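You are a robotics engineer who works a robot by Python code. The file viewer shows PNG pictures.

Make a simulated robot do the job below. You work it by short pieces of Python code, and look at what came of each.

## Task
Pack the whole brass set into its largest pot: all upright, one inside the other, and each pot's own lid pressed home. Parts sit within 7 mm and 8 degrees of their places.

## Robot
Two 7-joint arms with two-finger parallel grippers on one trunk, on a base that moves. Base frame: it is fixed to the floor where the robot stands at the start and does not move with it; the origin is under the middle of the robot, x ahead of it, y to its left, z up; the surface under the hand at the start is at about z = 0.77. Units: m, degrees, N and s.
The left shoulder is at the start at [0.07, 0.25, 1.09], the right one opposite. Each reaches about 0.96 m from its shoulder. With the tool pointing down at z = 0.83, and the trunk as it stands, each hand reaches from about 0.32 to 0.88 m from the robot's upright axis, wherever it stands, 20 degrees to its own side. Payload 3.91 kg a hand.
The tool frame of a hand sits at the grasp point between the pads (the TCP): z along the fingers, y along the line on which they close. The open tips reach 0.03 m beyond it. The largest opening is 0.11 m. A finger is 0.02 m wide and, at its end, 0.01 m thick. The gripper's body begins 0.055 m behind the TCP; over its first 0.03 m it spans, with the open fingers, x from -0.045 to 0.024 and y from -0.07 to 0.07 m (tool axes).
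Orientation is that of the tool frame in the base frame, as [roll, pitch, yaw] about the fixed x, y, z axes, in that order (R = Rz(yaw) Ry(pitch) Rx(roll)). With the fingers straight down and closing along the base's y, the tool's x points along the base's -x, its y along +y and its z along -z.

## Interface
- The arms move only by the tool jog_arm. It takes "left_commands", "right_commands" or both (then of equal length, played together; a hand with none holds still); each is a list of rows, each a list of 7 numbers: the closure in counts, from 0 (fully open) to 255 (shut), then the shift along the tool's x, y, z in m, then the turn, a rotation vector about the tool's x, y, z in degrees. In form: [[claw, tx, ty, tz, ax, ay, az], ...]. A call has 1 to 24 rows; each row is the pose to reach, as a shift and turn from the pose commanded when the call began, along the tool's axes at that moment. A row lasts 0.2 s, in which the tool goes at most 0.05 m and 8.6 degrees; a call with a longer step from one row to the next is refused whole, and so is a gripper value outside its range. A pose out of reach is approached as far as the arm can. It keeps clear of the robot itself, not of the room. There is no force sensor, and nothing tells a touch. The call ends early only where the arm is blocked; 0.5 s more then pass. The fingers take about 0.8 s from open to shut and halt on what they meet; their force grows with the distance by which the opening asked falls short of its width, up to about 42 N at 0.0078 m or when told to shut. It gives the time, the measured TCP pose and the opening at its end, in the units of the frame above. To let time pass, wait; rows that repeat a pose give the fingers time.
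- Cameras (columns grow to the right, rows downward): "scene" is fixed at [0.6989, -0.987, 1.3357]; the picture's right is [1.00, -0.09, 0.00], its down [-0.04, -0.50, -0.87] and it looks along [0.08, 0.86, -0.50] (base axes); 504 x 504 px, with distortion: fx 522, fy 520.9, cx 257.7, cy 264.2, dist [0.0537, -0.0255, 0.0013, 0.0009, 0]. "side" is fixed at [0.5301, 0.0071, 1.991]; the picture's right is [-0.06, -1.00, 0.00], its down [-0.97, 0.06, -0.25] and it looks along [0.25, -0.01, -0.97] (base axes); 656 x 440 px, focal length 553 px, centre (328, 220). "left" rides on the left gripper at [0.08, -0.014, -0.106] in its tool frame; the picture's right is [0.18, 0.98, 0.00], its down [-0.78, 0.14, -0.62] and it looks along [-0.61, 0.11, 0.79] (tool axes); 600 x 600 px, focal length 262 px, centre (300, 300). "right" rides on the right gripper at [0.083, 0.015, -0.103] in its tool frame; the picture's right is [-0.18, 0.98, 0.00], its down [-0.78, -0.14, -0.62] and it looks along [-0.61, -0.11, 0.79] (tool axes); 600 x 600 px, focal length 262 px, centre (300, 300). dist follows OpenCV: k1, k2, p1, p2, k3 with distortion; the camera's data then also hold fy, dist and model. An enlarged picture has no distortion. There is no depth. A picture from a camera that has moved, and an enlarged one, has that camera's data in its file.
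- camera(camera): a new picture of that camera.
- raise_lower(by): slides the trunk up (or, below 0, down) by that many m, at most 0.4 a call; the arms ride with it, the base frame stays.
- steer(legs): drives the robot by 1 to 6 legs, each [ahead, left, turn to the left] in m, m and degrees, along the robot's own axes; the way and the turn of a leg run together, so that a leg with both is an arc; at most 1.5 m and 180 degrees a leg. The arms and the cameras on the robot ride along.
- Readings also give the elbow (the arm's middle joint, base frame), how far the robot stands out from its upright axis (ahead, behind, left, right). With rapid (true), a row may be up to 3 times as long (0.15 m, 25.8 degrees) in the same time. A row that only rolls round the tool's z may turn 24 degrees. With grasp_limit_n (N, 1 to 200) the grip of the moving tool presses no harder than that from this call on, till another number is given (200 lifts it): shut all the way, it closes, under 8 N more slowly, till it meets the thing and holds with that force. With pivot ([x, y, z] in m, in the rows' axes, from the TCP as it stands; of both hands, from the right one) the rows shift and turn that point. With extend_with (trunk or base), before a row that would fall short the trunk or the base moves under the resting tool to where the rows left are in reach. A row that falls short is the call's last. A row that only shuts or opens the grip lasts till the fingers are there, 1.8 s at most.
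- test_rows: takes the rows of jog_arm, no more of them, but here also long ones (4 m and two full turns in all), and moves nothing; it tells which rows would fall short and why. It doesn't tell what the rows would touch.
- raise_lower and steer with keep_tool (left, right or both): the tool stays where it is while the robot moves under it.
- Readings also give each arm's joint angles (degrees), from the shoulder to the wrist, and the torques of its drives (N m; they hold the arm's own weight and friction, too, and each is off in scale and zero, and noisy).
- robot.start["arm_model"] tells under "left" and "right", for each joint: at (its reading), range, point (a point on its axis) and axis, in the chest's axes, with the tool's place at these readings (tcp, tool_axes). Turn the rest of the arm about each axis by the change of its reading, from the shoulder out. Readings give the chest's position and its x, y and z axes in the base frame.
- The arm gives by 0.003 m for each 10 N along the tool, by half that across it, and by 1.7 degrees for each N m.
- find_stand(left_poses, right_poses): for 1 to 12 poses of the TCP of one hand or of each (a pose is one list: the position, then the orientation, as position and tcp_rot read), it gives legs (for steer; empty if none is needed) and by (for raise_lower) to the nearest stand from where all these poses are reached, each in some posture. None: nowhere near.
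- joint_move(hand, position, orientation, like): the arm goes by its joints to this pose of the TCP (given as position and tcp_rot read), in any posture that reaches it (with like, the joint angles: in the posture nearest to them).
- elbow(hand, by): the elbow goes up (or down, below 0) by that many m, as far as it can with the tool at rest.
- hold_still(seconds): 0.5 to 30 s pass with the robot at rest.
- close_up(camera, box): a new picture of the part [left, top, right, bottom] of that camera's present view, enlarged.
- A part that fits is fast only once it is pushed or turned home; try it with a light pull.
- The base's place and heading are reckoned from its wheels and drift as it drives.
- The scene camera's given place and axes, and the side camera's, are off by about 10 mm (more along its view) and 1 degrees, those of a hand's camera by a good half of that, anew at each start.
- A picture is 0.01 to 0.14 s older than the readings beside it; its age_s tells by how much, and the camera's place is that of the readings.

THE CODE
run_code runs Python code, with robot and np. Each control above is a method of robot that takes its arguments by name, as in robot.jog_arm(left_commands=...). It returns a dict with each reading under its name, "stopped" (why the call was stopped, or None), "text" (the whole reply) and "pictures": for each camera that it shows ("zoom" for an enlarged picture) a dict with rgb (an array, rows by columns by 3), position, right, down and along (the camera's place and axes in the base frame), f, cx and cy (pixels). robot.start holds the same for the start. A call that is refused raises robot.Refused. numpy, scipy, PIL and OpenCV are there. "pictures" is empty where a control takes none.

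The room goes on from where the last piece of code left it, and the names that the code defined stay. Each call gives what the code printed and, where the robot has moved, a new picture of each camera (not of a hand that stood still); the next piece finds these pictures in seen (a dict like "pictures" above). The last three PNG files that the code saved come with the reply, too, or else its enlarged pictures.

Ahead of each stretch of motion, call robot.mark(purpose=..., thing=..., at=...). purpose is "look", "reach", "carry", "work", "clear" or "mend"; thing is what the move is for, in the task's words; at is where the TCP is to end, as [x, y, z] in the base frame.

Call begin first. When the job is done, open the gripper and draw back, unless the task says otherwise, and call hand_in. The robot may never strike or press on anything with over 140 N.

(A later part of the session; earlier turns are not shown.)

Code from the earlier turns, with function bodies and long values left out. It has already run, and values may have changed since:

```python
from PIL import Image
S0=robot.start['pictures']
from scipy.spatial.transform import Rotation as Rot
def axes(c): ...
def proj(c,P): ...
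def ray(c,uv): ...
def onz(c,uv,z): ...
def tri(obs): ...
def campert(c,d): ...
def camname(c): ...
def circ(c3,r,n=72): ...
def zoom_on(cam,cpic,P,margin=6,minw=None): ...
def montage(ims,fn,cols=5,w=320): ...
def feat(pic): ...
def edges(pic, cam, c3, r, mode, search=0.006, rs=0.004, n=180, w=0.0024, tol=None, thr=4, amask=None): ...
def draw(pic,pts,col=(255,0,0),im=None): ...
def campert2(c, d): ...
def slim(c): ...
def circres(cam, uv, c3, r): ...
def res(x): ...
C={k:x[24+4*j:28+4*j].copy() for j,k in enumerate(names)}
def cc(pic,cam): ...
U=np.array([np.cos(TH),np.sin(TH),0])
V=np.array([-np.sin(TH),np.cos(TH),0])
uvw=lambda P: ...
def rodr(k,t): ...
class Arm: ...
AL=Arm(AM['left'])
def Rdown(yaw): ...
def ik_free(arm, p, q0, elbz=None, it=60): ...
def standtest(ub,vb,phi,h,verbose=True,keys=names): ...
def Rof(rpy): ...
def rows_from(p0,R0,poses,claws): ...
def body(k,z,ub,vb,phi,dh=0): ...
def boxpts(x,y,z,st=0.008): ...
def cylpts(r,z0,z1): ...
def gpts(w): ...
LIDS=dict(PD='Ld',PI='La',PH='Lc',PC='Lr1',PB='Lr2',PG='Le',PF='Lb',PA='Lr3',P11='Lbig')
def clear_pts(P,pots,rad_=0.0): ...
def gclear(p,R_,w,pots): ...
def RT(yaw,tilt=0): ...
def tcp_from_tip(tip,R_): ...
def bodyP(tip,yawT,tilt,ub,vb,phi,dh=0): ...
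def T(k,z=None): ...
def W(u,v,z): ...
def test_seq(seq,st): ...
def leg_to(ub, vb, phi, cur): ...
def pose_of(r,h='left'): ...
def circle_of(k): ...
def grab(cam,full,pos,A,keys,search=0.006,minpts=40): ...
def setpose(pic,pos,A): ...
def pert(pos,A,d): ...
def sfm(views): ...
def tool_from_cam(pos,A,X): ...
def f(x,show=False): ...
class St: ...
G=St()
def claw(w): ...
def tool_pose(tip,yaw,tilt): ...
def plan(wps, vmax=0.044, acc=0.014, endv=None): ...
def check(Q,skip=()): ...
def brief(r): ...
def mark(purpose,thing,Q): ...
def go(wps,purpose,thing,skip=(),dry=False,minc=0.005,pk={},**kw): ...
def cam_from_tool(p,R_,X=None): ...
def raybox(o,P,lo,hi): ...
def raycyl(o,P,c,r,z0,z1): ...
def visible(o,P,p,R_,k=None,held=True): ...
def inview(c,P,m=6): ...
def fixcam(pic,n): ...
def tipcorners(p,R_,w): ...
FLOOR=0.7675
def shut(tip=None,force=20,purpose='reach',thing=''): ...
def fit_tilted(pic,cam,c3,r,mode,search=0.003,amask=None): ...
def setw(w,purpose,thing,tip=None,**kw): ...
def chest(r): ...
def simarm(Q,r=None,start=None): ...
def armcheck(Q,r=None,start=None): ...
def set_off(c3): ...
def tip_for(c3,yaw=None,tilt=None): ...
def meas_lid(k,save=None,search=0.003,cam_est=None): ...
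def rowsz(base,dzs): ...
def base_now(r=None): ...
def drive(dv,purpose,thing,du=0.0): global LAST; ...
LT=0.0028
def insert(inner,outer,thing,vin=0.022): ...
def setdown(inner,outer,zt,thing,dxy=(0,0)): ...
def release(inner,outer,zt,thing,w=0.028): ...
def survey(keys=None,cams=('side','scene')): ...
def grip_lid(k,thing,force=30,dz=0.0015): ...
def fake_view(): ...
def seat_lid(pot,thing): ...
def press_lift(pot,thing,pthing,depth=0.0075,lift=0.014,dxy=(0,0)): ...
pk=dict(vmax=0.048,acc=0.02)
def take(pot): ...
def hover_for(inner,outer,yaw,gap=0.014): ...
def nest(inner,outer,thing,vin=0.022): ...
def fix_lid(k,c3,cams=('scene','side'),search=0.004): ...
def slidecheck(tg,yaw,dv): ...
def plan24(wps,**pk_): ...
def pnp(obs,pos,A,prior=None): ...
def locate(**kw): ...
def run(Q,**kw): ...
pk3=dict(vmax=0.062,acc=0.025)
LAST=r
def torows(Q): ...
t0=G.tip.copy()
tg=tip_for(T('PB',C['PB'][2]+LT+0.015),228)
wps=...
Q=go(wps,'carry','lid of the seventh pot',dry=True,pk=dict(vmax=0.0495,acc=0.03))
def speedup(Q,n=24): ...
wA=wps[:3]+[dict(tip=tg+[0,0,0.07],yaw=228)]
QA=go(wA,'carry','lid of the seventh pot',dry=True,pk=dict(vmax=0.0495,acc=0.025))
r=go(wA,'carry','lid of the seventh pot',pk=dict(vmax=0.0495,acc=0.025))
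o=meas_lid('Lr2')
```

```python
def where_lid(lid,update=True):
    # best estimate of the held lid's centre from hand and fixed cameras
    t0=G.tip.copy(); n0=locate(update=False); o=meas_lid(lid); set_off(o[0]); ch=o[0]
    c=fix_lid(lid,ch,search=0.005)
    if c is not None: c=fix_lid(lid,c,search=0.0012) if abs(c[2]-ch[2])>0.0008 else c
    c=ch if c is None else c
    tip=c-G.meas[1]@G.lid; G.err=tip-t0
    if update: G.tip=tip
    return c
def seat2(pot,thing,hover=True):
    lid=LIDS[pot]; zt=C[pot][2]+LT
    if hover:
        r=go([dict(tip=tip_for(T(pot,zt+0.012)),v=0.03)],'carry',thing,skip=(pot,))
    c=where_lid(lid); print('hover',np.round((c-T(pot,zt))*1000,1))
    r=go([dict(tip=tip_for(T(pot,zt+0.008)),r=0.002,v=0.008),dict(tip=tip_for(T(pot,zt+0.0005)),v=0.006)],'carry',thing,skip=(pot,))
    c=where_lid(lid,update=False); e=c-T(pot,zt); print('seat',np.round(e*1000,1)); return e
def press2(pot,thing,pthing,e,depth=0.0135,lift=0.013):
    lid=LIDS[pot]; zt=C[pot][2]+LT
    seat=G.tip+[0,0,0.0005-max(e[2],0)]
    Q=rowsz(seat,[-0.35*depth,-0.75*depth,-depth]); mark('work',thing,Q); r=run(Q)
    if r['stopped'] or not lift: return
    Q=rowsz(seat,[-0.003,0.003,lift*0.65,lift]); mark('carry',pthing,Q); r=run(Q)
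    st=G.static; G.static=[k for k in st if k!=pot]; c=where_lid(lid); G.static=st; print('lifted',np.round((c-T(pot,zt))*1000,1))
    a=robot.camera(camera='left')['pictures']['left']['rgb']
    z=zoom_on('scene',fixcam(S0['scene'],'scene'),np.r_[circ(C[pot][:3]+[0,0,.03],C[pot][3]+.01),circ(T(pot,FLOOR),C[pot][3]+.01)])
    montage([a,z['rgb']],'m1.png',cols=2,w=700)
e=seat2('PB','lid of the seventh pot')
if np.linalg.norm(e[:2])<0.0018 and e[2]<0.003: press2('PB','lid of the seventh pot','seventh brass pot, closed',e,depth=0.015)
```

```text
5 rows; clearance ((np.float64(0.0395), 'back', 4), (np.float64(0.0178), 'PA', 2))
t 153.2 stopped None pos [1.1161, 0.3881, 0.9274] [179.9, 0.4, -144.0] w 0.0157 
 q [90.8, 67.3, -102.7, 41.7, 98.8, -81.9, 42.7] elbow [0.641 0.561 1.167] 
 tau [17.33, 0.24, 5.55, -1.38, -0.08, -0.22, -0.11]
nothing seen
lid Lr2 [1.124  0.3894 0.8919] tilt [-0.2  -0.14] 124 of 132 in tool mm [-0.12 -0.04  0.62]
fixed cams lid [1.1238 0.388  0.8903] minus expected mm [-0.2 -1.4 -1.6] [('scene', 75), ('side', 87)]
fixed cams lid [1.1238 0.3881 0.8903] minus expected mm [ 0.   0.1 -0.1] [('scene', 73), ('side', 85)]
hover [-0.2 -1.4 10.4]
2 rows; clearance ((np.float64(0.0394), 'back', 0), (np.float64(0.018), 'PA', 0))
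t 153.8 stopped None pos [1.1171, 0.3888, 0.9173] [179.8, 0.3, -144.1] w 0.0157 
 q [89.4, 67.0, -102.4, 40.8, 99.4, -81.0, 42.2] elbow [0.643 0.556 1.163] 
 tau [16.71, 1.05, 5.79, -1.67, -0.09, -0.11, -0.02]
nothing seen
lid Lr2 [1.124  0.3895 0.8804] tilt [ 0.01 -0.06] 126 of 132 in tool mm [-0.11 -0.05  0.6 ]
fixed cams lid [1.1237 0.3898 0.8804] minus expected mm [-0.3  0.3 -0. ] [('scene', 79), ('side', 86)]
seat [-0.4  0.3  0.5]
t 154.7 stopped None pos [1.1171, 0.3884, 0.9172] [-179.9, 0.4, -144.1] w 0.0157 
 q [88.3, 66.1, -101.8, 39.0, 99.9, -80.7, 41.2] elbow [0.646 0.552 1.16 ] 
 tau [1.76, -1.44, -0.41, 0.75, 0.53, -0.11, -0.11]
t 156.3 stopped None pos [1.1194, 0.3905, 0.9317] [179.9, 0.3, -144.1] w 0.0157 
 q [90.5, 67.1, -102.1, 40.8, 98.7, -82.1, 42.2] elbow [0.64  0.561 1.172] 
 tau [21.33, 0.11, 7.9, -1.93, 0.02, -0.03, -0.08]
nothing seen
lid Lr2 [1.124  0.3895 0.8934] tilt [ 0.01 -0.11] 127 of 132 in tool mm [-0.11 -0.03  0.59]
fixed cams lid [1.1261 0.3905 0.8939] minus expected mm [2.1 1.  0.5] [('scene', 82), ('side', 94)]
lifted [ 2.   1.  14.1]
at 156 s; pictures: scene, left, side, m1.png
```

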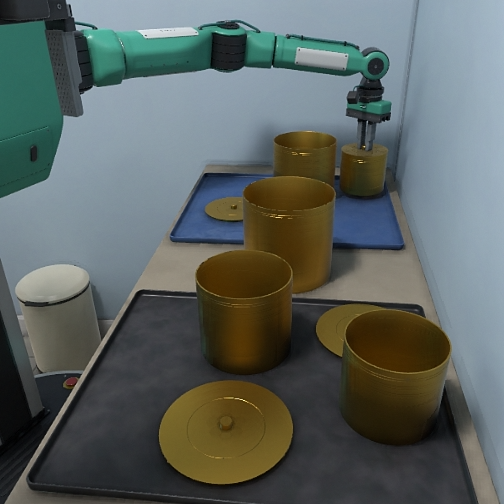

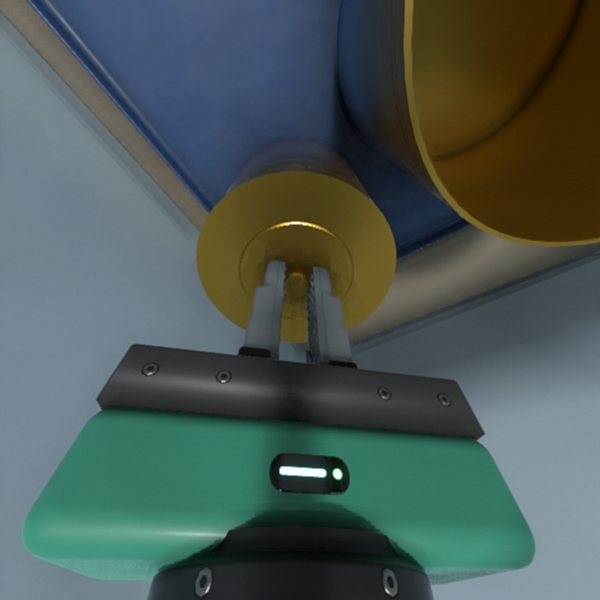

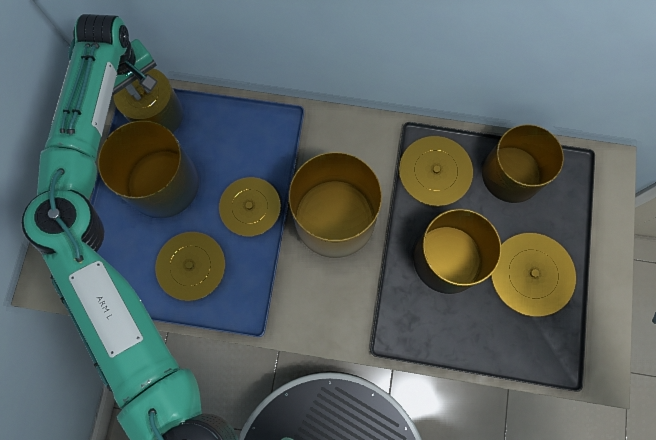

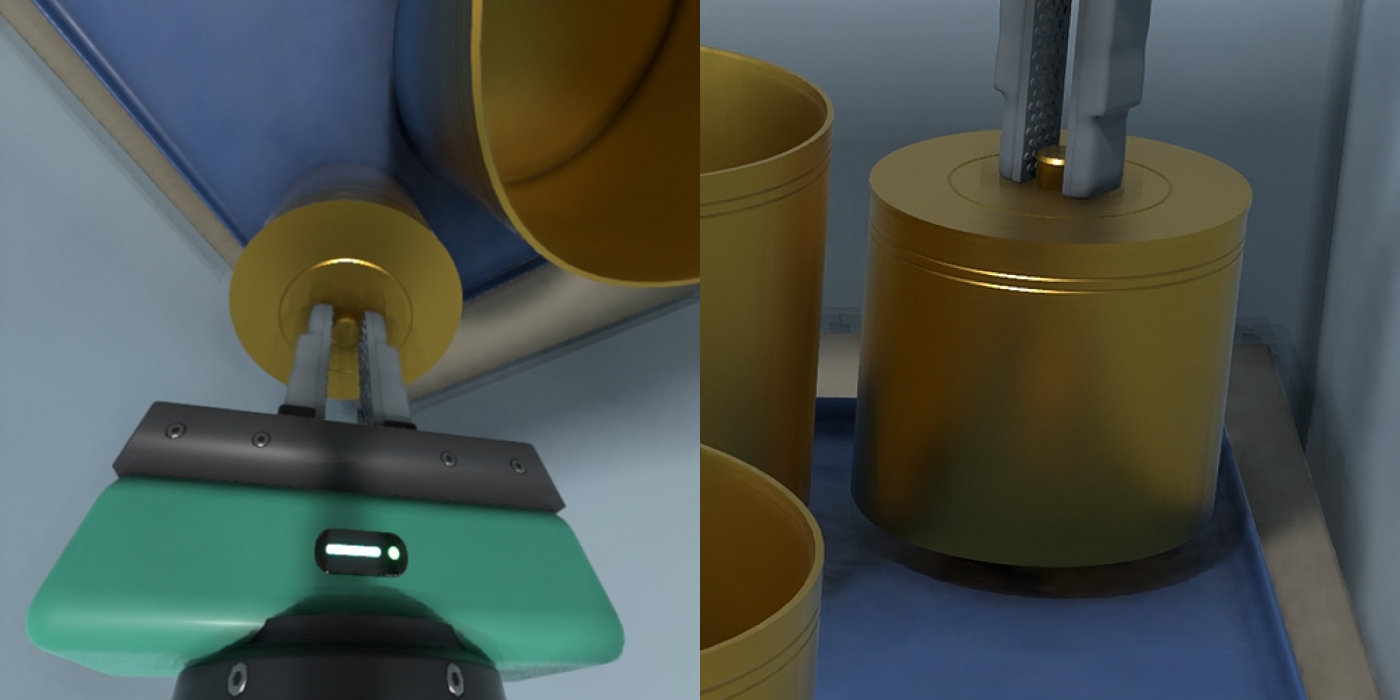

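```python
take('PB'); survey(['PG'])
t0=G.tip.copy(); DV=-0.19; tg=hover_for('PB','PG',185,gap=0.022)-DV*V
wps=[dict(tip=t0+[0,0,0.17]+0.003*U,r=0.07,v=0.04),dict(tip=W(1.008,0.30,1.078),yaw=208,r=0.1),dict(tip=W(1.005,0.08,1.075),yaw=192,r=0.06),dict(tip=tg,yaw=185,v=0.035)]
pk4=dict(vmax=0.046,acc=0.014)
Q=go(wps,'carry','seventh brass pot, closed',dry=True,pk=pk4); armcheck(Q); slidecheck(tg,185,DV)
assert len(Q)<=24
r=go(wps,'carry','seventh brass pot, closed',pk=pk4)
assert not r['stopped']
r=drive(DV,'carry','seventh brass pot, closed',du=-0.002)
locate(search=0.009); c=where_lid('Lr2'); print('lid-pot mm',(c-C['PG'][:3])*1000); Image.fromarray(G.fixims[0]).save('m1.png')
```

```text
side/PG [-0. -0.] n=180; scene/PG [0. 0.] n=168
24 rows; clearance ((np.float64(0.0357), 'back', 4), (np.float64(0.0188), 'PA', 5))
arm clearance (0.053, 'back', 4, 3) end q [ 99.  16. -97.  47.  99. -93.  56.] elbow [0.756 0.238 1.226] limit margins [ 61.  39.  45.  38.  65.  15. 108.]
drive ((np.float64(0.0628), 'back', 0), (np.float64(0.0206), 'PG', 9))
24 rows; clearance ((np.float64(0.0357), 'back', 4), (np.float64(0.0188), 'PA', 5))
t 162.3 stopped None pos [0.9672, -0.2501, 1.0617] [179.8, -0.2, 173.1] w 0.0157 
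 q [99.5, 16.7, -96.8, 47.0, 99.2, -93.3, 56.2] elbow [0.744 0.233 1.231] 
 tau [36.83, 0.33, 8.75, -1.83, -0.02, -0.09, -0.09]
t 164.4 stopped None pos [0.9261, -0.4324, 1.0624] [179.7, -0.2, 173.3] w 0.0157 
 q [99.5, 16.7, -96.8, 47.0, 99.2, -93.3, 56.2] elbow [0.742 0.047 1.234] 
 tau [37.3, 0.69, 8.69, -1.64, -0.03, -0.21, -0.01]
[ 2.103e-01  2.580e-02 -3.300e+01] [  0.1633  -0.1529 -33.    ] 
base uv [ 0.197 -0.112] phi -21.094008601787912
locate {'Lr3': (111, 0.17)} 
 tip [ 0.9301 -0.433   1.025 ] err mm [ 5.5 -5.  -4.6] rot [-0.09  0.   -0.03] sig [0.96 0.86 0.75] world-read [ 4.1 -0.7 -7.4]
locate {'Lr3': (117, 0.15)} 
 tip [ 0.9302 -0.4331  1.0249] err mm [ 0.1 -0.1 -0.1] rot [-0.07  0.01 -0.01] sig [0.68 0.83 0.52] world-read [ 4.2 -0.9 -7.5]
lid Lr2 [ 0.9303 -0.4332  1.0243] tilt [ 0.35 -0.38] 127 of 133 in tool mm [-0.16 -0.08  0.59]
fixed cams lid [ 0.9299 -0.4339  1.0253] minus expected mm [-0.5 -0.7  0.9] [('scene', 85), ('side', 80)]
fixed cams lid [ 0.9299 -0.4339  1.0252] minus expected mm [ 0.  0. -0.] [('scene', 91), ('side', 80)]
lid-pot mm [ -1.5288471    1.07885918 130.64593617]
at 165 s; pictures: scene, right, left, side, m0.png, m1.png
```

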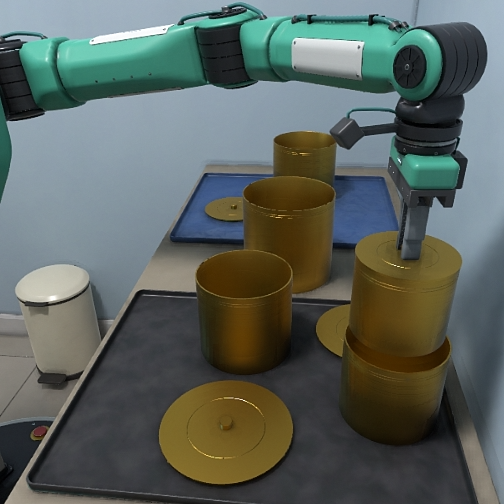

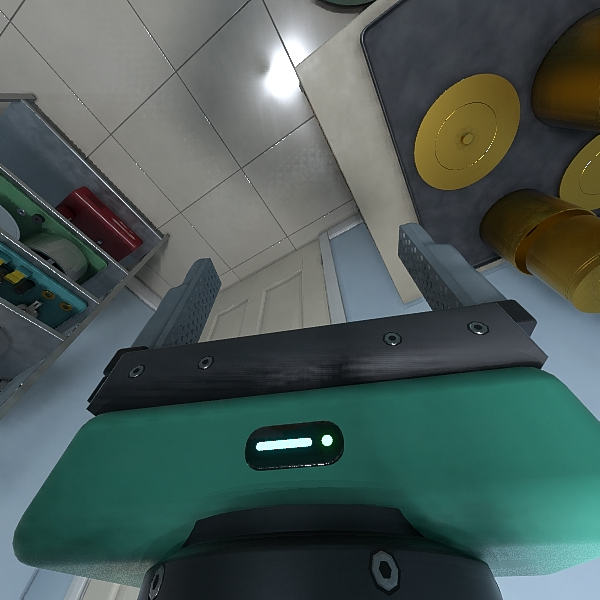

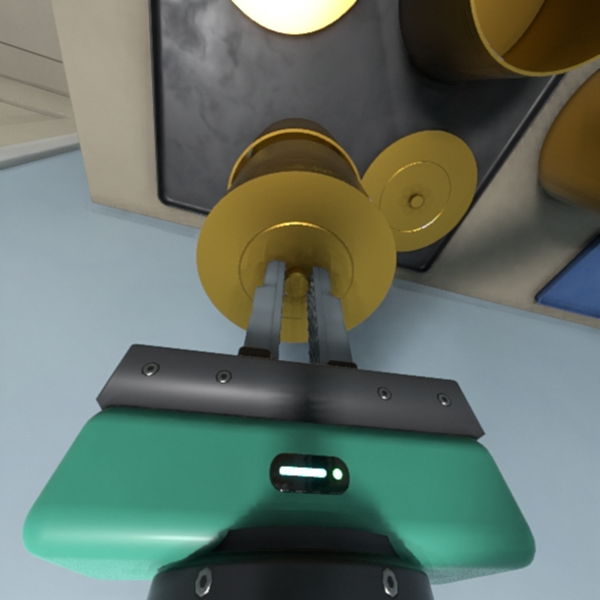

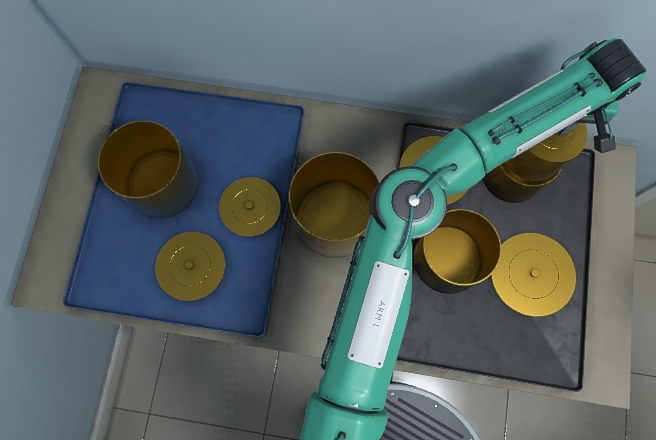

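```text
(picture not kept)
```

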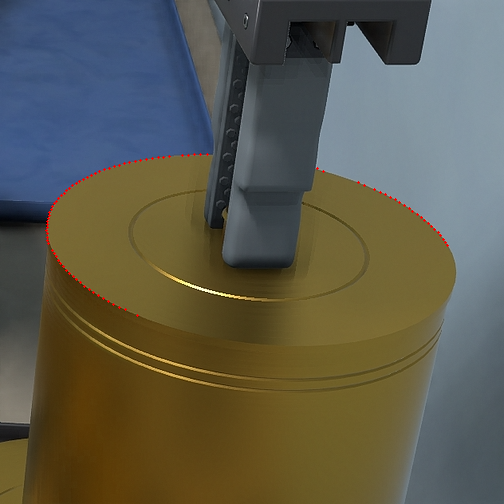

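```python
G.off=np.array([0.004,-0.001,-0.007])
nest('PB','PG','seventh brass pot, closed')
survey(['Le'],('side',))
t0=G.tip.copy()
wps=[dict(tip=t0+[0,0,0.09],r=0.05,v=0.035),dict(tip=W(0.93,0.05,0.98),yaw=185,w=0.034,r=0.1),dict(tip=W(0.85,0.32,0.975),yaw=185,r=0.06),dict(tip=T('Le',0.91),yaw=185,r=0.04),dict(tip=T('Le',0.805),v=0.035)]
Q=go(wps,'reach','lid of the eighth pot',skip=('PG',),dry=True,pk=pk); armcheck(np.r_[Q,[np.r_[T('Le',0.775),Q[-1,3:]]]])
print([(y,round(gclear(*tool_pose(T('Le',0.775),y,0),0.034,G.pots)[0],3)) for y in range(120,215,10)])
```

```text
9 rows; clearance ((np.float64(0.0629), 'back', 9), (np.float64(0.0576), 'back', 9))
t 167.0 stopped None pos [0.9264, -0.4318, 0.9261] [179.7, -0.2, 173.3] w 0.0157 
 q [89.7, 17.1, -99.3, 48.2, 95.9, -82.9, 56.9] elbow [0.747 0.05  1.162] 
 tau [37.44, -0.54, 9.12, -1.83, 0.01, -0.17, -0.12]
locate {'PG': (130, 0.31), 'Lr3': (130, 0.25)} 
 tip [ 0.9294 -0.4338  0.8877] err mm [-1.9  1.2 -0.9] rot [-0.01  0.08 -0.18] sig [0.08 0.17 0.07] world-read [ 3.1 -2.1 -8.4]
lid Lr2 [ 0.9294 -0.4339  0.8875] tilt [ 0.48 -0.35] 128 of 134 in tool mm [-0.1  -0.15  0.18]
lid-pot mm [-1.95386518  1.09635996  4.47545065]
t 167.7 stopped None pos [0.9287, -0.4341, 0.9202] [179.7, -0.1, 173.4] w 0.0157 
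 q [89.2, 16.5, -99.2, 46.8, 95.7, -82.6, 56.2] elbow [0.747 0.043 1.164] 
 tau [37.07, 0.35, 8.63, -0.86, 0.02, -0.1, -0.09]
locate {'PG': (127, 0.4), 'Lr3': (129, 0.25)} 
 tip [ 0.9319 -0.4356  0.8833] err mm [ 0.6 -0.8  0.9] rot [-0.02  0.13 -0.26] sig [0.09 0.17 0.08] world-read [ 3.3 -1.7 -6.9]
lid Lr2 [ 0.932  -0.4358  0.8831] tilt [ 0.47 -0.36] 131 of 133 in tool mm [-0.08 -0.16  0.18]
lid-pot mm [ 0.55358768 -0.80885508  0.080078  ]
t 169.3 stopped None pos [0.9286, -0.4342, 0.9198] [179.7, -0.2, 173.4] w 0.0277 
 q [89.0, 16.1, -99.1, 46.0, 95.7, -82.8, 55.7] elbow [0.747 0.041 1.16 ] 
 tau [28.66, 0.23, 6.0, -1.37, -0.09, -0.01, -0.14]
locate {'PG': (121, 0.38), 'Lr3': (129, 0.27)} 
 tip [ 0.932  -0.4355  0.8828] err mm [ 0.7 -0.7  0.4] rot [ 0.04  0.09 -0.27] sig [0.08 0.16 0.07] world-read [ 3.6 -1.5 -7. ]
lid Lr2 [ 0.9315 -0.4356  0.8826] tilt [ 0.15 -0.08] 132 of 132 in tool mm [ 0.54 -0.17  0.22]
final offset mm [ 0.06614844 -0.6131939  -0.43163566]
side/Le [-0.  0.] n=180
22 rows; clearance ((np.float64(0.0288), 'P11', 15), (9,))
arm clearance (0.067, 'P11', 22, 3) end q [  91.   91. -116.   92.   89.  -66.   27.] elbow [0.51  0.469 1.147] limit margins [ 66.  39.  31.  44.  66.  20. 111.]
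[(120, np.float64(0.042)), (130, np.float64(0.048)), (140, np.float64(0.04)), (150, np.float64(0.035)), (160, np.float64(0.033)), (170, np.float64(0.034)), (180, np.float64(0.037)), (190, np.float64(0.035)), (200, np.float64(0.033)), (210, np.float64(0.034))]
at 169 s; pictures: scene, left, side, m1.png, m0.png
```

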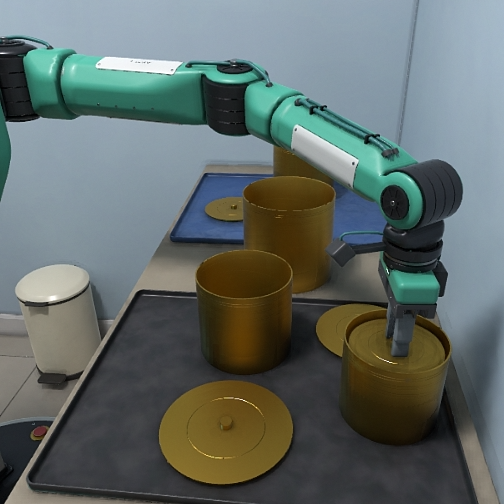

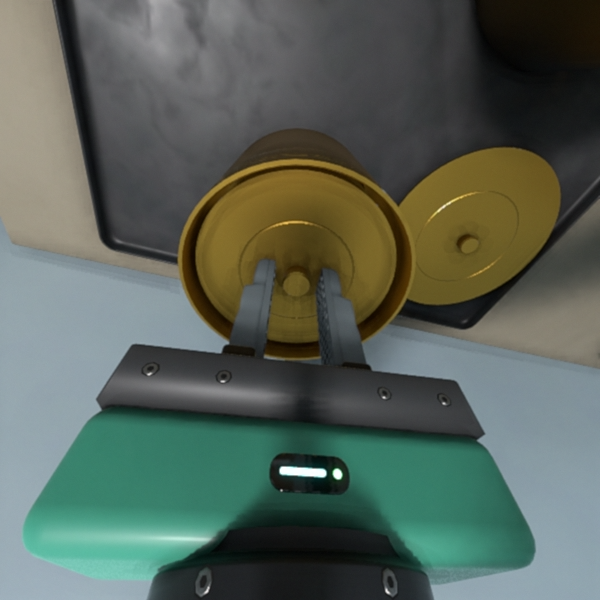

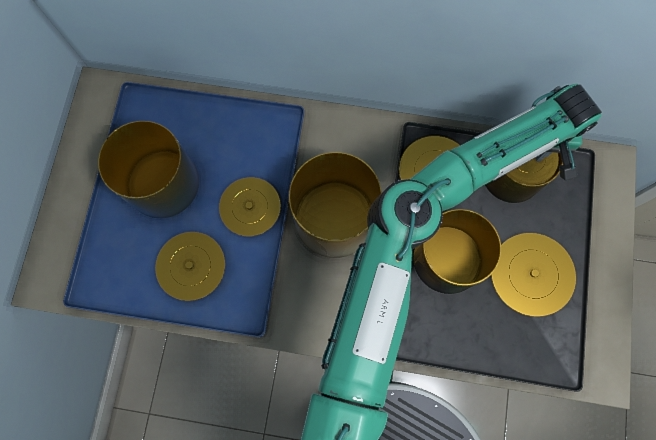

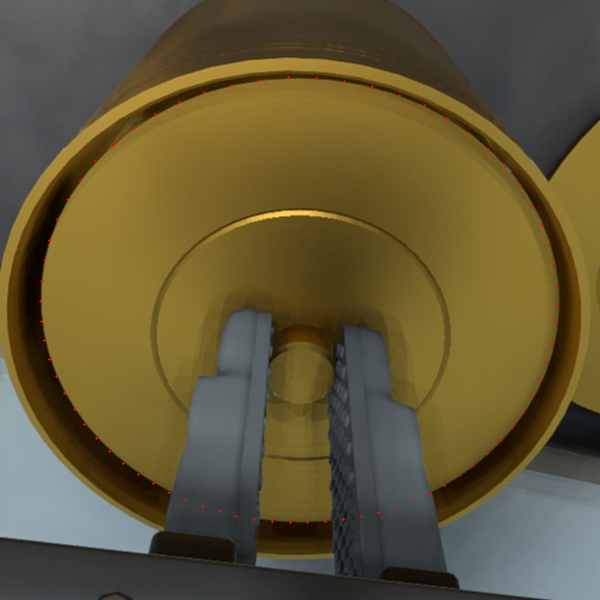

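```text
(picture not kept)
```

```python
r=go(wps,'reach','lid of the eighth pot',skip=('PG',),pk=pk)
o=grip_lid('Le','lid of the eighth pot',force=200,dz=0.0028)
t0=G.tip.copy(); tg=tip_for(T('PG',C['PG'][2]+LT+0.018),185)
wps=[dict(tip=t0+[0,0,0.20]+0.004*V,r=0.045,v=0.045),dict(tip=W(0.92,0.08,0.985),r=0.1),dict(tip=tg+[0,0,0.05],r=0.04),dict(tip=tg,v=0.03)]
Q=go(wps,'carry','lid of the eighth pot',dry=True,pk=pk); armcheck(Q); survey(['PG'],('scene',))
```

```text
22 rows; clearance ((np.float64(0.0288), 'P11', 15), (9,))
t 174.6 stopped None pos [0.8777, 0.1787, 0.847] [-180.0, -0.4, 173.2] w 0.0338 
 q [87.0, 93.2, -106.7, 93.8, 88.9, -70.5, 26.9] elbow [0.488 0.473 1.166] 
 tau [7.2, 1.26, 8.48, -0.21, -0.06, -0.26, -0.07]
locate {'Le': (131, 0.15)} 
 tip [0.8843 0.1788 0.8107] err mm [-3.7  2.1  5.7] rot [ 0.01 -0.03  0.  ] sig [0.31 0.29 0.07] world-read [ 6.8  0.1 -6.3]
4 rows; clearance ((np.float64(0.037), 'P11', 3), (9,))
t 175.8 stopped None pos [0.882, 0.177, 0.8147] [-180.0, -0.4, 173.2] w 0.0338 
 q [83.8, 90.6, -108.7, 91.2, 89.6, -65.3, 26.8] elbow [0.499 0.466 1.161] 
 tau [7.84, 3.19, 8.03, -0.2, -0.05, -0.08, -0.09]
locate {'Le': (122, 0.21)} 
 tip [0.8881 0.1772 0.7772] err mm [ 0.1  0.5 -0.2] rot [0. 0. 0.] sig [0.26 0.23 0.06] world-read [ 6.3  0.1 -7.5]
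grip err [ 0.07934111  0.47287927 -0.16902391]
t 176.6 stopped None pos [0.8819, 0.1792, 0.8141] [180.0, 0.0, 173.2] w 0.0159 
 q [83.8, 90.9, -108.6, 91.5, 89.3, -65.0, 26.9] elbow [0.499 0.466 1.163] 
 tau [7.83, 3.25, 8.33, -0.29, 0.03, -0.01, -0.12]
nothing seen
lid Le [0.8881 0.177  0.774 ] tilt [ 0. -0.] 135 of 135 in tool mm [ 0.02 -0.15  3.14]
21 rows; clearance ((np.float64(0.0239), 'PG', 21), (np.float64(0.015), 'PG', 21))
arm clearance (0.07, 'back', 19, 3) end q [ 89.  16. -93.  46.  91. -87.  56.] elbow [0.753 0.047 1.155] limit margins [ 73.  39.  39.  44.  71.  19. 111.]
scene/PG [ 0.  -0.1] n=146
at 177 s; pictures: scene, left, side, m0.png
```

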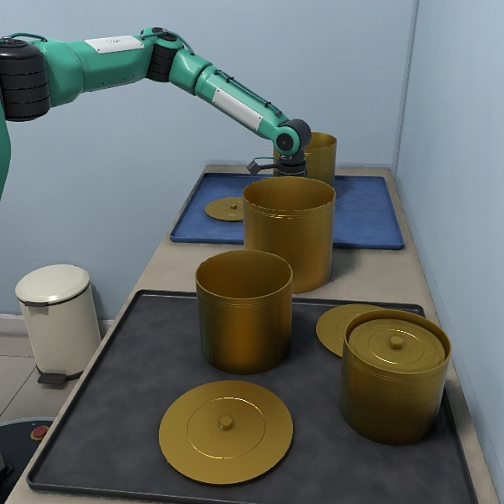

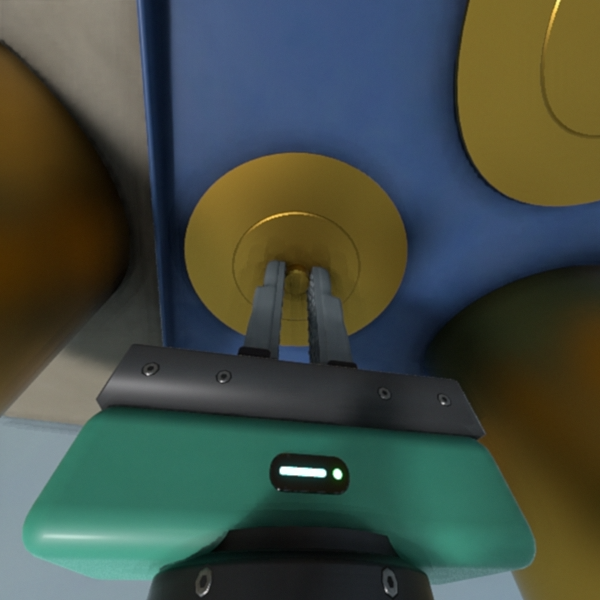

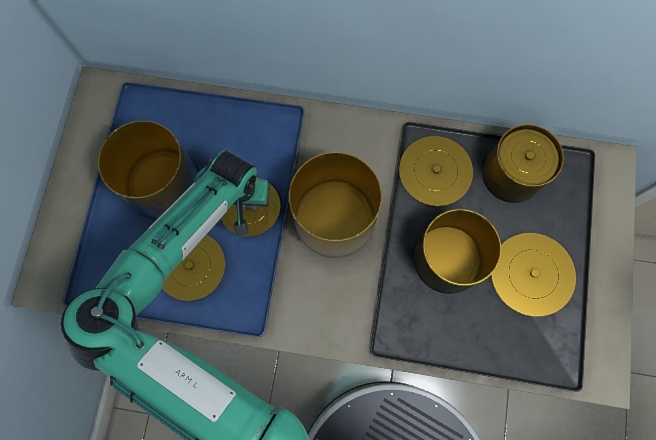

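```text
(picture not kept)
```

```python
G.cb=np.array([-0.10,-0.25,-0.2])
def force_from(r1,r0):
    q=np.radians(r1['left_joint angles']); P,R_,pts,ax=AL.fk(q); J=AL.jac(P+0.03*R_[:,2],pts,ax)
    d=np.array(r1['left_joint torques'])-np.array(r0['left_joint torques'])
    sg=np.array([.6,.6,.3,.4,.12,.1,.08]); F=np.linalg.lstsq(J[:3].T/sg[:,None],d/sg,rcond=None)[0]
    return np.round(F,1),np.round(d[[0,2]]/J[2,[0,2]],1)
r=go(wps,'carry','lid of the eighth pot',pk=pk)
e=seat2('PG','lid of the eighth pot',hover=False)
r0=LAST; seat=G.tip+[0,0,0.0005-max(e[2],0)]
if np.linalg.norm(e[:2])<0.0018 and e[2]<0.003:
    for d in (0.008,0.012,0.016):
        Q=rowsz(seat,[-d+0.002,-d]); mark('work','lid of the eighth pot',Q); r=run(Q)
        locate(update=False); o=meas_lid('Le'); print('depth',d,'force',force_from(r,r0))
        if r['stopped']: break
```

```text
21 rows; clearance ((np.float64(0.0239), 'PG', 21), (np.float64(0.015), 'PG', 21))
t 182.0 stopped None pos [0.929, -0.4359, 0.9532] [179.8, 0.0, 173.2] w 0.0159 
 q [89.1, 16.7, -92.5, 46.9, 91.1, -87.3, 56.3] elbow [0.747 0.049 1.166] 
 tau [29.99, 0.11, 6.8, -0.01, -0.05, -0.08, -0.11]
locate {'Lr3': (121, 0.19)} 
 tip [ 0.9324 -0.4368  0.9171] err mm [ 0.9 -1.9 -1.5] rot [-0.13  0.09 -0.05] sig [0.71 1.03 0.6 ] world-read [ 3.4 -0.9 -6.1]
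lid Le [ 0.9325 -0.437   0.9136] tilt [ 0.13 -0.3 ] 124 of 135 in tool mm [-0.1  -0.16  3.41]
fixed cams lid [ 0.9325 -0.4376  0.914 ] minus expected mm [ 0.1 -0.7  0.4] [('scene', 114), ('side', 75)]
hover [ 1.1 -2.6 16.6]
3 rows; clearance ((np.float64(0.0612), 'back', 0), (np.float64(0.0475), 'back', 0))
t 182.8 stopped None pos [0.9275, -0.4323, 0.9374] [179.8, -0.1, 173.2] w 0.0159 
 q [87.8, 17.1, -92.5, 47.4, 90.4, -86.2, 56.4] elbow [0.746 0.052 1.156] 
 tau [29.61, 0.84, 6.77, 0.26, 0.09, -0.08, -0.11]
locate {'Lr3': (125, 0.2)} 
 tip [ 0.932  -0.4338  0.9005] err mm [ 0.7  1.  -0.9] rot [-0.07  0.03 -0.01] sig [0.51 0.64 0.4 ] world-read [ 4.6 -1.6 -6.9]
lid Le [ 0.932  -0.434   0.8971] tilt [ 0.1  -0.21] 127 of 135 in tool mm [-0.04 -0.16  3.35]
fixed cams lid [ 0.9317 -0.4339  0.8986] minus expected mm [-0.3  0.   1.5] [('scene', 113), ('side', 73)]
fixed cams lid [ 0.9317 -0.4339  0.8986] minus expected mm [ 0.  0. -0.] [('scene', 113), ('side', 72)]
seat [0.3 1.1 1.2]
t 183.3 stopped None pos [0.9275, -0.4324, 0.9373] [179.9, 0.1, 173.2] w 0.0159 
 q [87.5, 16.8, -92.3, 46.6, 90.2, -86.1, 56.0] elbow [0.749 0.051 1.154] 
 tau [19.82, -0.16, 3.45, -0.52, -0.25, 0.65, -0.15]
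locate {'Lr3': (126, 0.15)} 
 tip [ 0.9321 -0.4341  0.9007] err mm [0.8 0.8 8.1] rot [-0.08  0.09 -0.  ] sig [0.51 0.79 0.4 ] world-read [ 4.6 -1.7 -6.6]
lid Le [ 0.9321 -0.4342  0.8973] tilt [ 0.1  -0.15] 124 of 135 in tool mm [-0.02 -0.14  3.35]
depth 0.008 force (array([  3.7,  -0.6, -14.5]), array([-13.6, -12.1]))
t 184.0 stopped None pos [0.9281, -0.4327, 0.938] [-179.9, 0.3, 173.2] w 0.016 
 q [87.4, 16.9, -92.2, 46.7, 90.0, -85.7, 56.0] elbow [0.748 0.047 1.153] 
 tau [13.46, -0.39, 0.59, -0.49, -0.05, 0.1, -0.08]
locate {'Lr3': (69, 0.18)} 
 tip [ 0.9317 -0.4347  0.9002] err mm [ 0.4  0.2 11.6] rot [-0.08  0.02 -0.01] sig [0.45 0.63 0.48] world-read [ 3.5 -1.8 -7.8]
lid Le [ 0.9317 -0.4348  0.8972] tilt [ 0.06 -0.2 ] 127 of 135 in tool mm [ 0.01 -0.12  3.02]
depth 0.012 force (array([  1.4,  -0.2, -22.9]), array([-22.4, -22.4]))
t 184.7 stopped None pos [0.9279, -0.4331, 0.9361] [-179.9, 0.2, 173.2] w 0.016 
 q [87.1, 16.6, -92.1, 46.0, 89.9, -85.7, 55.7] elbow [0.745 0.045 1.152] 
 tau [12.4, -0.26, 0.33, -0.37, -0.27, 0.36, -0.16]
nothing seen
lid Le [ 0.9311 -0.4349  0.8841] tilt [ 0.07 -0.21] 124 of 135 in tool mm [ 0.22 -0.13  0.53]
depth 0.016 force (array([  2.7,  -0.1, -24.7]), array([-23.8, -23.7]))
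at 185 s; pictures: scene, right, left, side, 614_zoom.png, 615_zoom.png, 616_zoom.png
```

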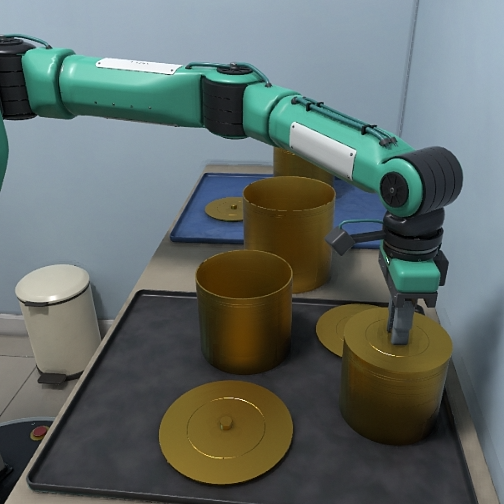

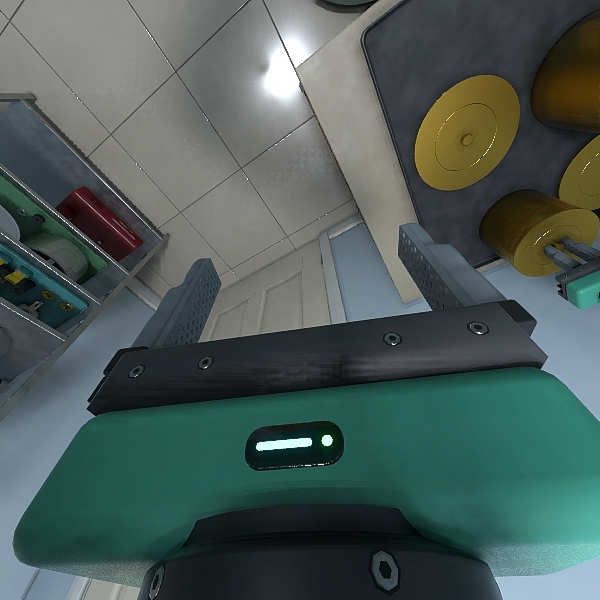

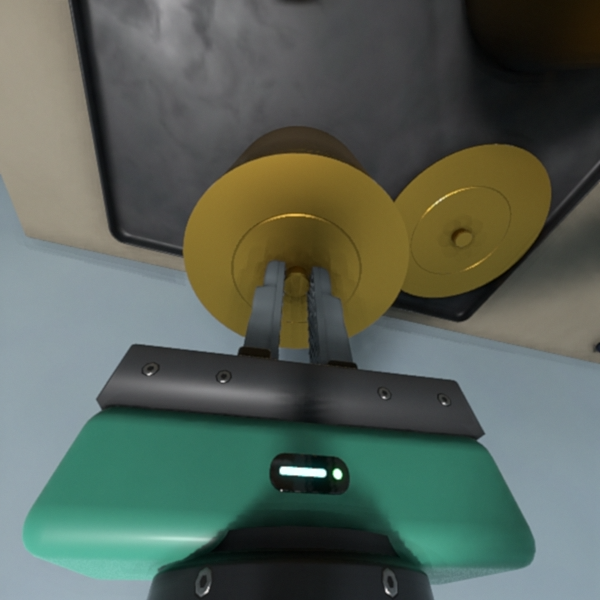

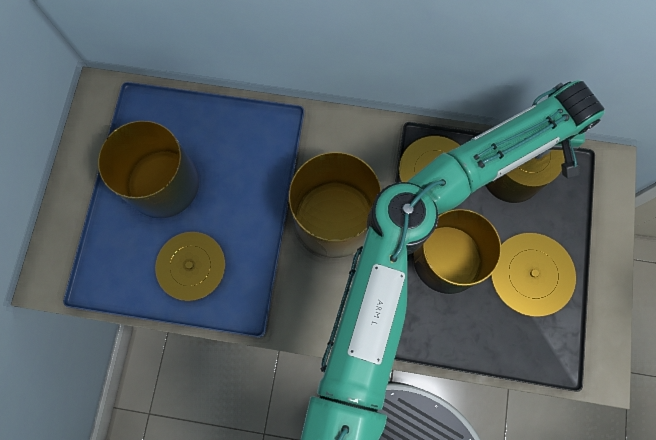

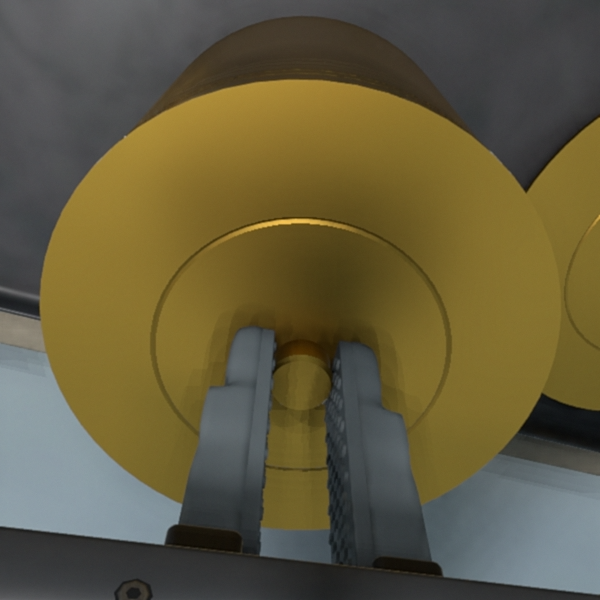

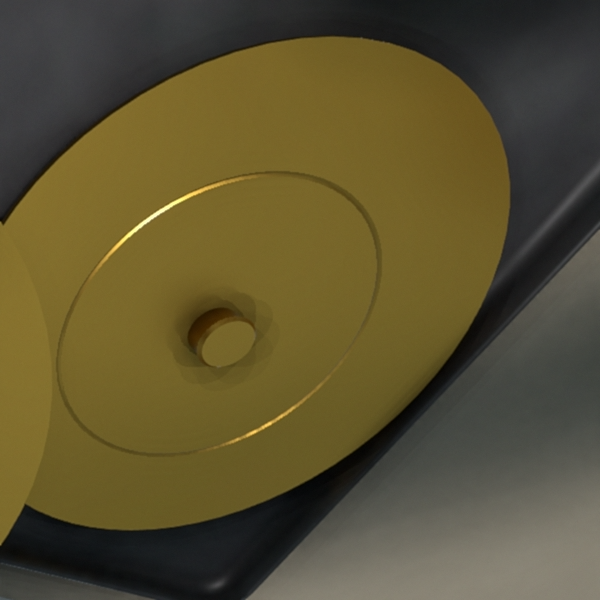

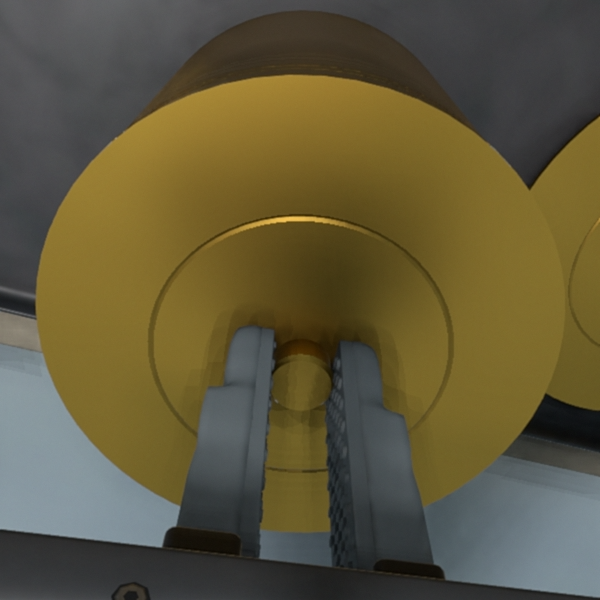

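```python
set_off(o[0]); seat2_=seat-[0,0,0.0028]
Q=rowsz(seat2_,[-0.006,-0.001,0.003,0.007,0.010]); mark('carry','eighth brass pot, closed',Q); r=run(Q)
print('weight',force_from(r,r0))
st=G.static; G.static=[k for k in st if k!='PG']; c=where_lid('Le'); G.static=st; print('lifted',np.round((c-T('PG',C['PG'][2]+LT))*1000,1))
z=zoom_on('scene',fixcam(S0['scene'],'scene'),np.r_[circ(C['PG'][:3]+[0,0,.03],.08),circ(T('PG',FLOOR),.08)]); Image.fromarray(z['rgb']).resize((800,800)).save('m1.png')
for i,(q,r_) in enumerate(G.log): 
    if i>len(G.log)-26: print(i,np.round(q[:3],3),r_['left_width'],r_['left_joint torques'])
```

```text
t 186.2 stopped None pos [0.9285, -0.4311, 0.9424] [179.7, -0.1, 173.2] w 0.0159 
 q [87.9, 17.3, -91.5, 47.6, 89.8, -86.9, 56.5] elbow [0.748 0.055 1.16 ] 
 tau [30.04, -0.25, 6.65, -0.48, -0.03, -0.13, -0.11]
weight (array([0.1, 0.3, 0.3]), array([ 0.6, -0.4]))
locate {'Lr3': (123, 0.16)} 
 tip [ 0.932  -0.4328  0.9066] err mm [ 0.7  2.  -1.3] rot [-0.24  0.05 -0.15] sig [0.64 0.76 0.53] world-read [ 3.6 -1.8 -5.8]
lid Le [ 0.9319 -0.4329  0.9061] tilt [ 0.29 -0.21] 118 of 132 in tool mm [ 0.1  -0.11  0.47]
fixed cams lid [ 0.932  -0.4333  0.9064] minus expected mm [ 0.1 -0.3  0.3] [('scene', 113), ('side', 67)]
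lifted [0.6 1.7 9. ]
56 [1.124 0.389 0.871] 0.0156 [20.41, 11.17, 6.68, 1.97, -0.14, -0.03, -0.05]
57 [1.124 0.389 0.864] 0.0156 [19.75, 10.36, 6.41, 1.91, -0.06, -0.11, -0.15]
58 [1.124 0.389 0.864] 0.0277 [14.93, 9.44, 4.69, 1.1, -0.21, 0.08, -0.08]
59 [ 0.589 -0.301  0.945] 0.0338 [22.3, -0.13, 8.46, 1.24, 0.0, -0.15, -0.11]
60 [ 0.594 -0.303  0.803] 0.0338 [22.74, -0.47, 8.51, -0.22, 0.02, -0.06, -0.16]
61 [ 0.594 -0.303  0.776] 0.0338 [22.38, -0.2, 8.1, 0.26, -0.14, -0.02, -0.11]
62 [ 0.594 -0.303  0.776] 0.0157 [22.64, -0.78, 8.67, 0.59, -0.11, -0.01, -0.08]
63 [1.124 0.39  0.965] 0.0157 [16.5, -5.54, 6.5, -1.15, 0.08, -0.11, -0.17]
64 [1.124 0.389 0.893] 0.0157 [17.33, 0.24, 5.55, -1.38, -0.08, -0.22, -0.11]
65 [1.124 0.389 0.881] 0.0157 [16.71, 1.05, 5.79, -1.67, -0.09, -0.11, -0.02]
66 [1.124 0.389 0.866] 0.0157 [1.76, -1.44, -0.41, 0.75, 0.53, -0.11, -0.11]
67 [1.124 0.389 0.894] 0.0157 [21.33, 0.11, 7.9, -1.93, 0.02, -0.03, -0.08]
68 [ 0.972 -0.249  1.03 ] 0.0157 [36.83, 0.33, 8.75, -1.83, -0.02, -0.09, -0.09]
69 [ 0.931 -0.435  0.889] 0.0157 [37.44, -0.54, 9.12, -1.83, 0.01, -0.17, -0.12]
70 [ 0.931 -0.435  0.882] 0.0157 [37.07, 0.35, 8.63, -0.86, 0.02, -0.1, -0.09]
71 [ 0.931 -0.435  0.882] 0.0277 [28.66, 0.23, 6.0, -1.37, -0.09, -0.01, -0.14]
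72 [0.888 0.177 0.805] 0.0338 [7.2, 1.26, 8.48, -0.21, -0.06, -0.26, -0.07]
73 [0.888 0.177 0.777] 0.0338 [7.84, 3.19, 8.03, -0.2, -0.05, -0.08, -0.09]
74 [0.888 0.177 0.777] 0.0159 [7.83, 3.25, 8.33, -0.29, 0.03, -0.01, -0.12]
75 [ 0.931 -0.435  0.919] 0.0159 [29.99, 0.11, 6.8, -0.01, -0.05, -0.08, -0.11]
76 [ 0.931 -0.435  0.901] 0.0159 [29.61, 0.84, 6.77, 0.26, 0.09, -0.08, -0.11]
77 [ 0.931 -0.435  0.893] 0.0159 [19.82, -0.16, 3.45, -0.52, -0.25, 0.65, -0.15]
78 [ 0.931 -0.435  0.889] 0.016 [13.46, -0.39, 0.59, -0.49, -0.05, 0.1, -0.08]
79 [ 0.931 -0.435  0.885] 0.016 [12.4, -0.26, 0.33, -0.37, -0.27, 0.36, -0.16]
80 [ 0.931 -0.435  0.908] 0.0159 [30.04, -0.25, 6.65, -0.48, -0.03, -0.13, -0.11]
at 186 s; pictures: scene, left, side, m1.png
```

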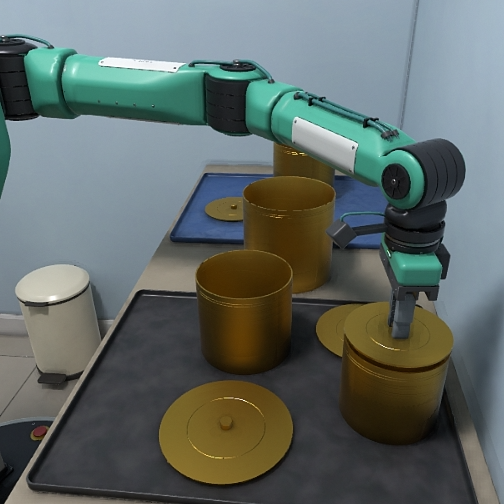

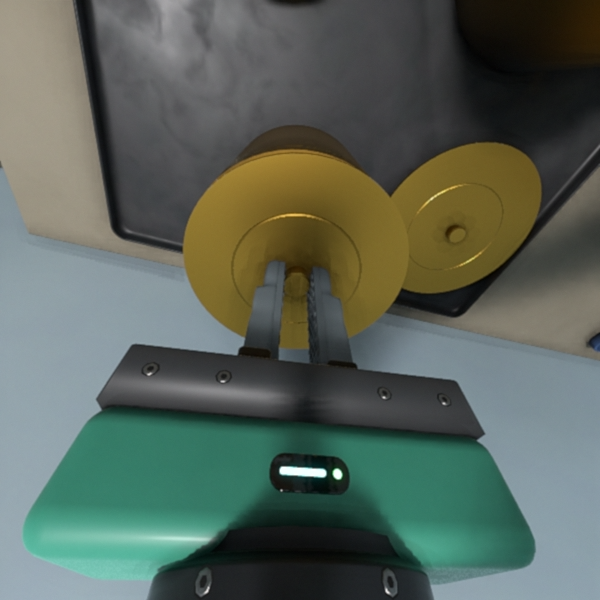

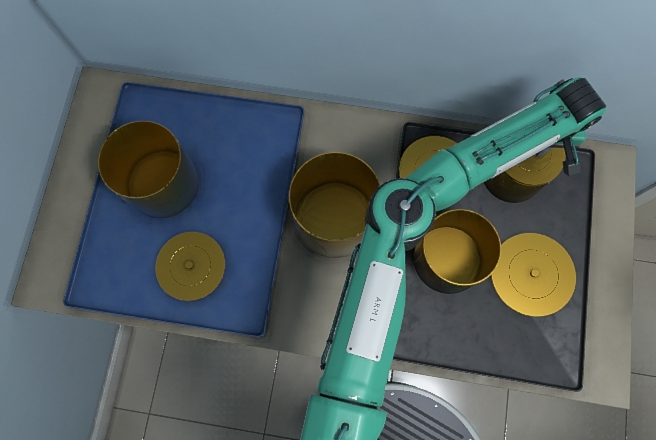

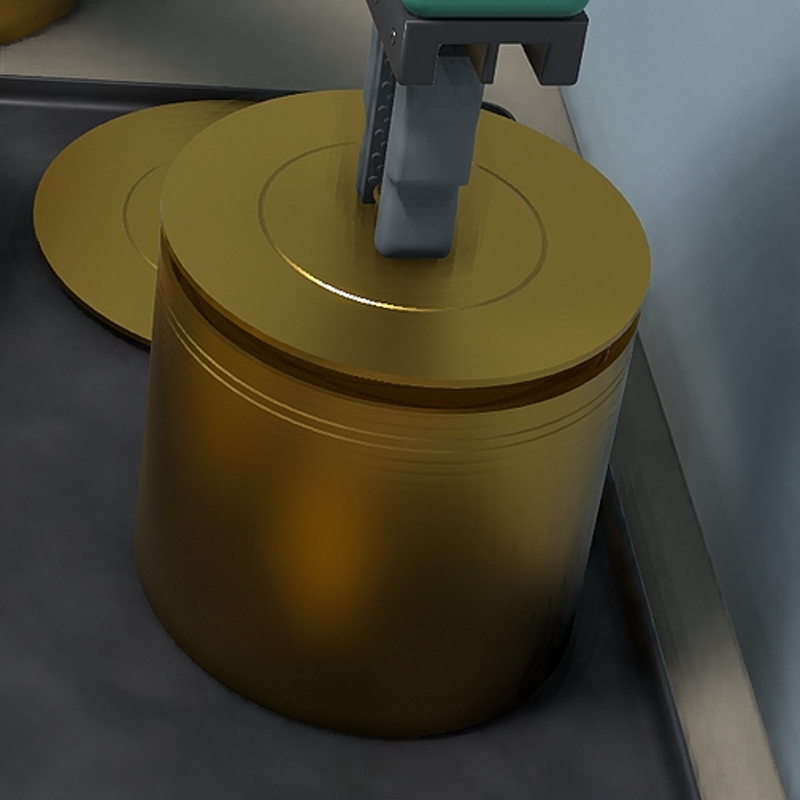

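```python
survey(['PG'],('scene','side'))
zt=C['PG'][2]+LT
r=go([dict(tip=tip_for(T('PG',zt+0.007)),r=0.002,v=0.006),dict(tip=tip_for(T('PG',zt+0.0005)),v=0.006)],'mend','lid of the eighth pot',skip=('PG',))
c=where_lid('Le',update=False); e=c-T('PG',zt); print('seat',np.round(e*1000,1)); r0=LAST
seat=G.tip+[0,0,-max(e[2],0)]
assert np.linalg.norm(e[:2])<0.0018
Q=rowsz(seat,[-0.006,-0.012,-0.018,-0.022]); mark('work','lid of the eighth pot',Q); r=run(Q); print('press',force_from(r,r0))
c=fix_lid('Le',T('PG',zt),search=0.002)
if not r['stopped']:
    Q=rowsz(seat,[-0.012,-0.004,0.001,0.004]); mark('carry','eighth brass pot, closed',Q); r=run(Q); print('pull',force_from(r,r0))
    c=fix_lid('Le',T('PG',zt+0.003),search=0.003)
z=zoom_on('scene',fixcam(S0['scene'],'scene'),np.r_[circ(C['PG'][:3]+[0,0,.03],.08),circ(T('PG',FLOOR),.08)]); Image.fromarray(z['rgb']).resize((800,800)).save('m1.png')
```

```text
scene/PG [0.4 0.7] n=17; side/PG [0.2 0.2] n=29
2 rows; clearance ((np.float64(0.0624), 'back', 0), (np.float64(0.0488), 'back', 0))
t 187.0 stopped None pos [0.9285, -0.433, 0.9355] [179.8, 0.0, 173.2] w 0.0159 
 q [87.2, 17.0, -91.5, 47.0, 89.4, -86.3, 56.3] elbow [0.746 0.05  1.152] 
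 tau [30.2, 0.62, 6.6, -0.32, -0.02, -0.12, -0.13]
locate {'Lr3': (125, 0.17)} 
 tip [ 0.9323 -0.4345  0.8981] err mm [ 0.8  0.4 -0.3] rot [-0.14  0.13 -0.05] sig [0.66 0.85 0.53] world-read [ 3.8 -1.5 -7.4]
lid Le [ 0.9321 -0.4346  0.8976] tilt [ 0.16 -0.21] 124 of 132 in tool mm [ 0.2  -0.13  0.48]
fixed cams lid [ 0.932  -0.435   0.8978] minus expected mm [-0.  -0.4  0.2] [('scene', 111), ('side', 67)]
seat [ 0.6 -0.   0.4]
t 188.0 stopped None pos [0.9273, -0.4344, 0.9346] [179.9, 0.3, 173.1] w 0.0159 
 q [87.3, 16.3, -92.8, 45.6, 90.5, -85.4, 55.4] elbow [0.745 0.045 1.152] 
 tau [2.31, -2.52, -2.41, 0.43, 0.17, 0.94, -0.15]
press (array([  4. ,  -3.8, -39.2]), array([-38.6, -33.4]))
fixed cams lid [ 0.9315 -0.4347  0.8975] minus expected mm [0.1 0.3 0.1] [('scene', 113), ('side', 62)]
t 189.0 stopped None pos [0.9276, -0.4332, 0.9357] [179.9, 0.1, 173.2] w 0.0159 
 q [87.5, 16.9, -92.3, 47.1, 90.1, -86.1, 56.4] elbow [0.745 0.047 1.154] 
 tau [34.87, -0.1, 8.52, -0.35, -0.19, 0.28, -0.09]
pull (array([ 1.8, -0.6,  5.9]), array([6.5, 6.9]))
fixed cams lid [ 0.9319 -0.4353  0.8978] minus expected mm [ 0.5 -0.3 -2.6] [('scene', 101), ('side', 68)]
at 189 s; pictures: scene, left, side, m0.png, m1.png
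```

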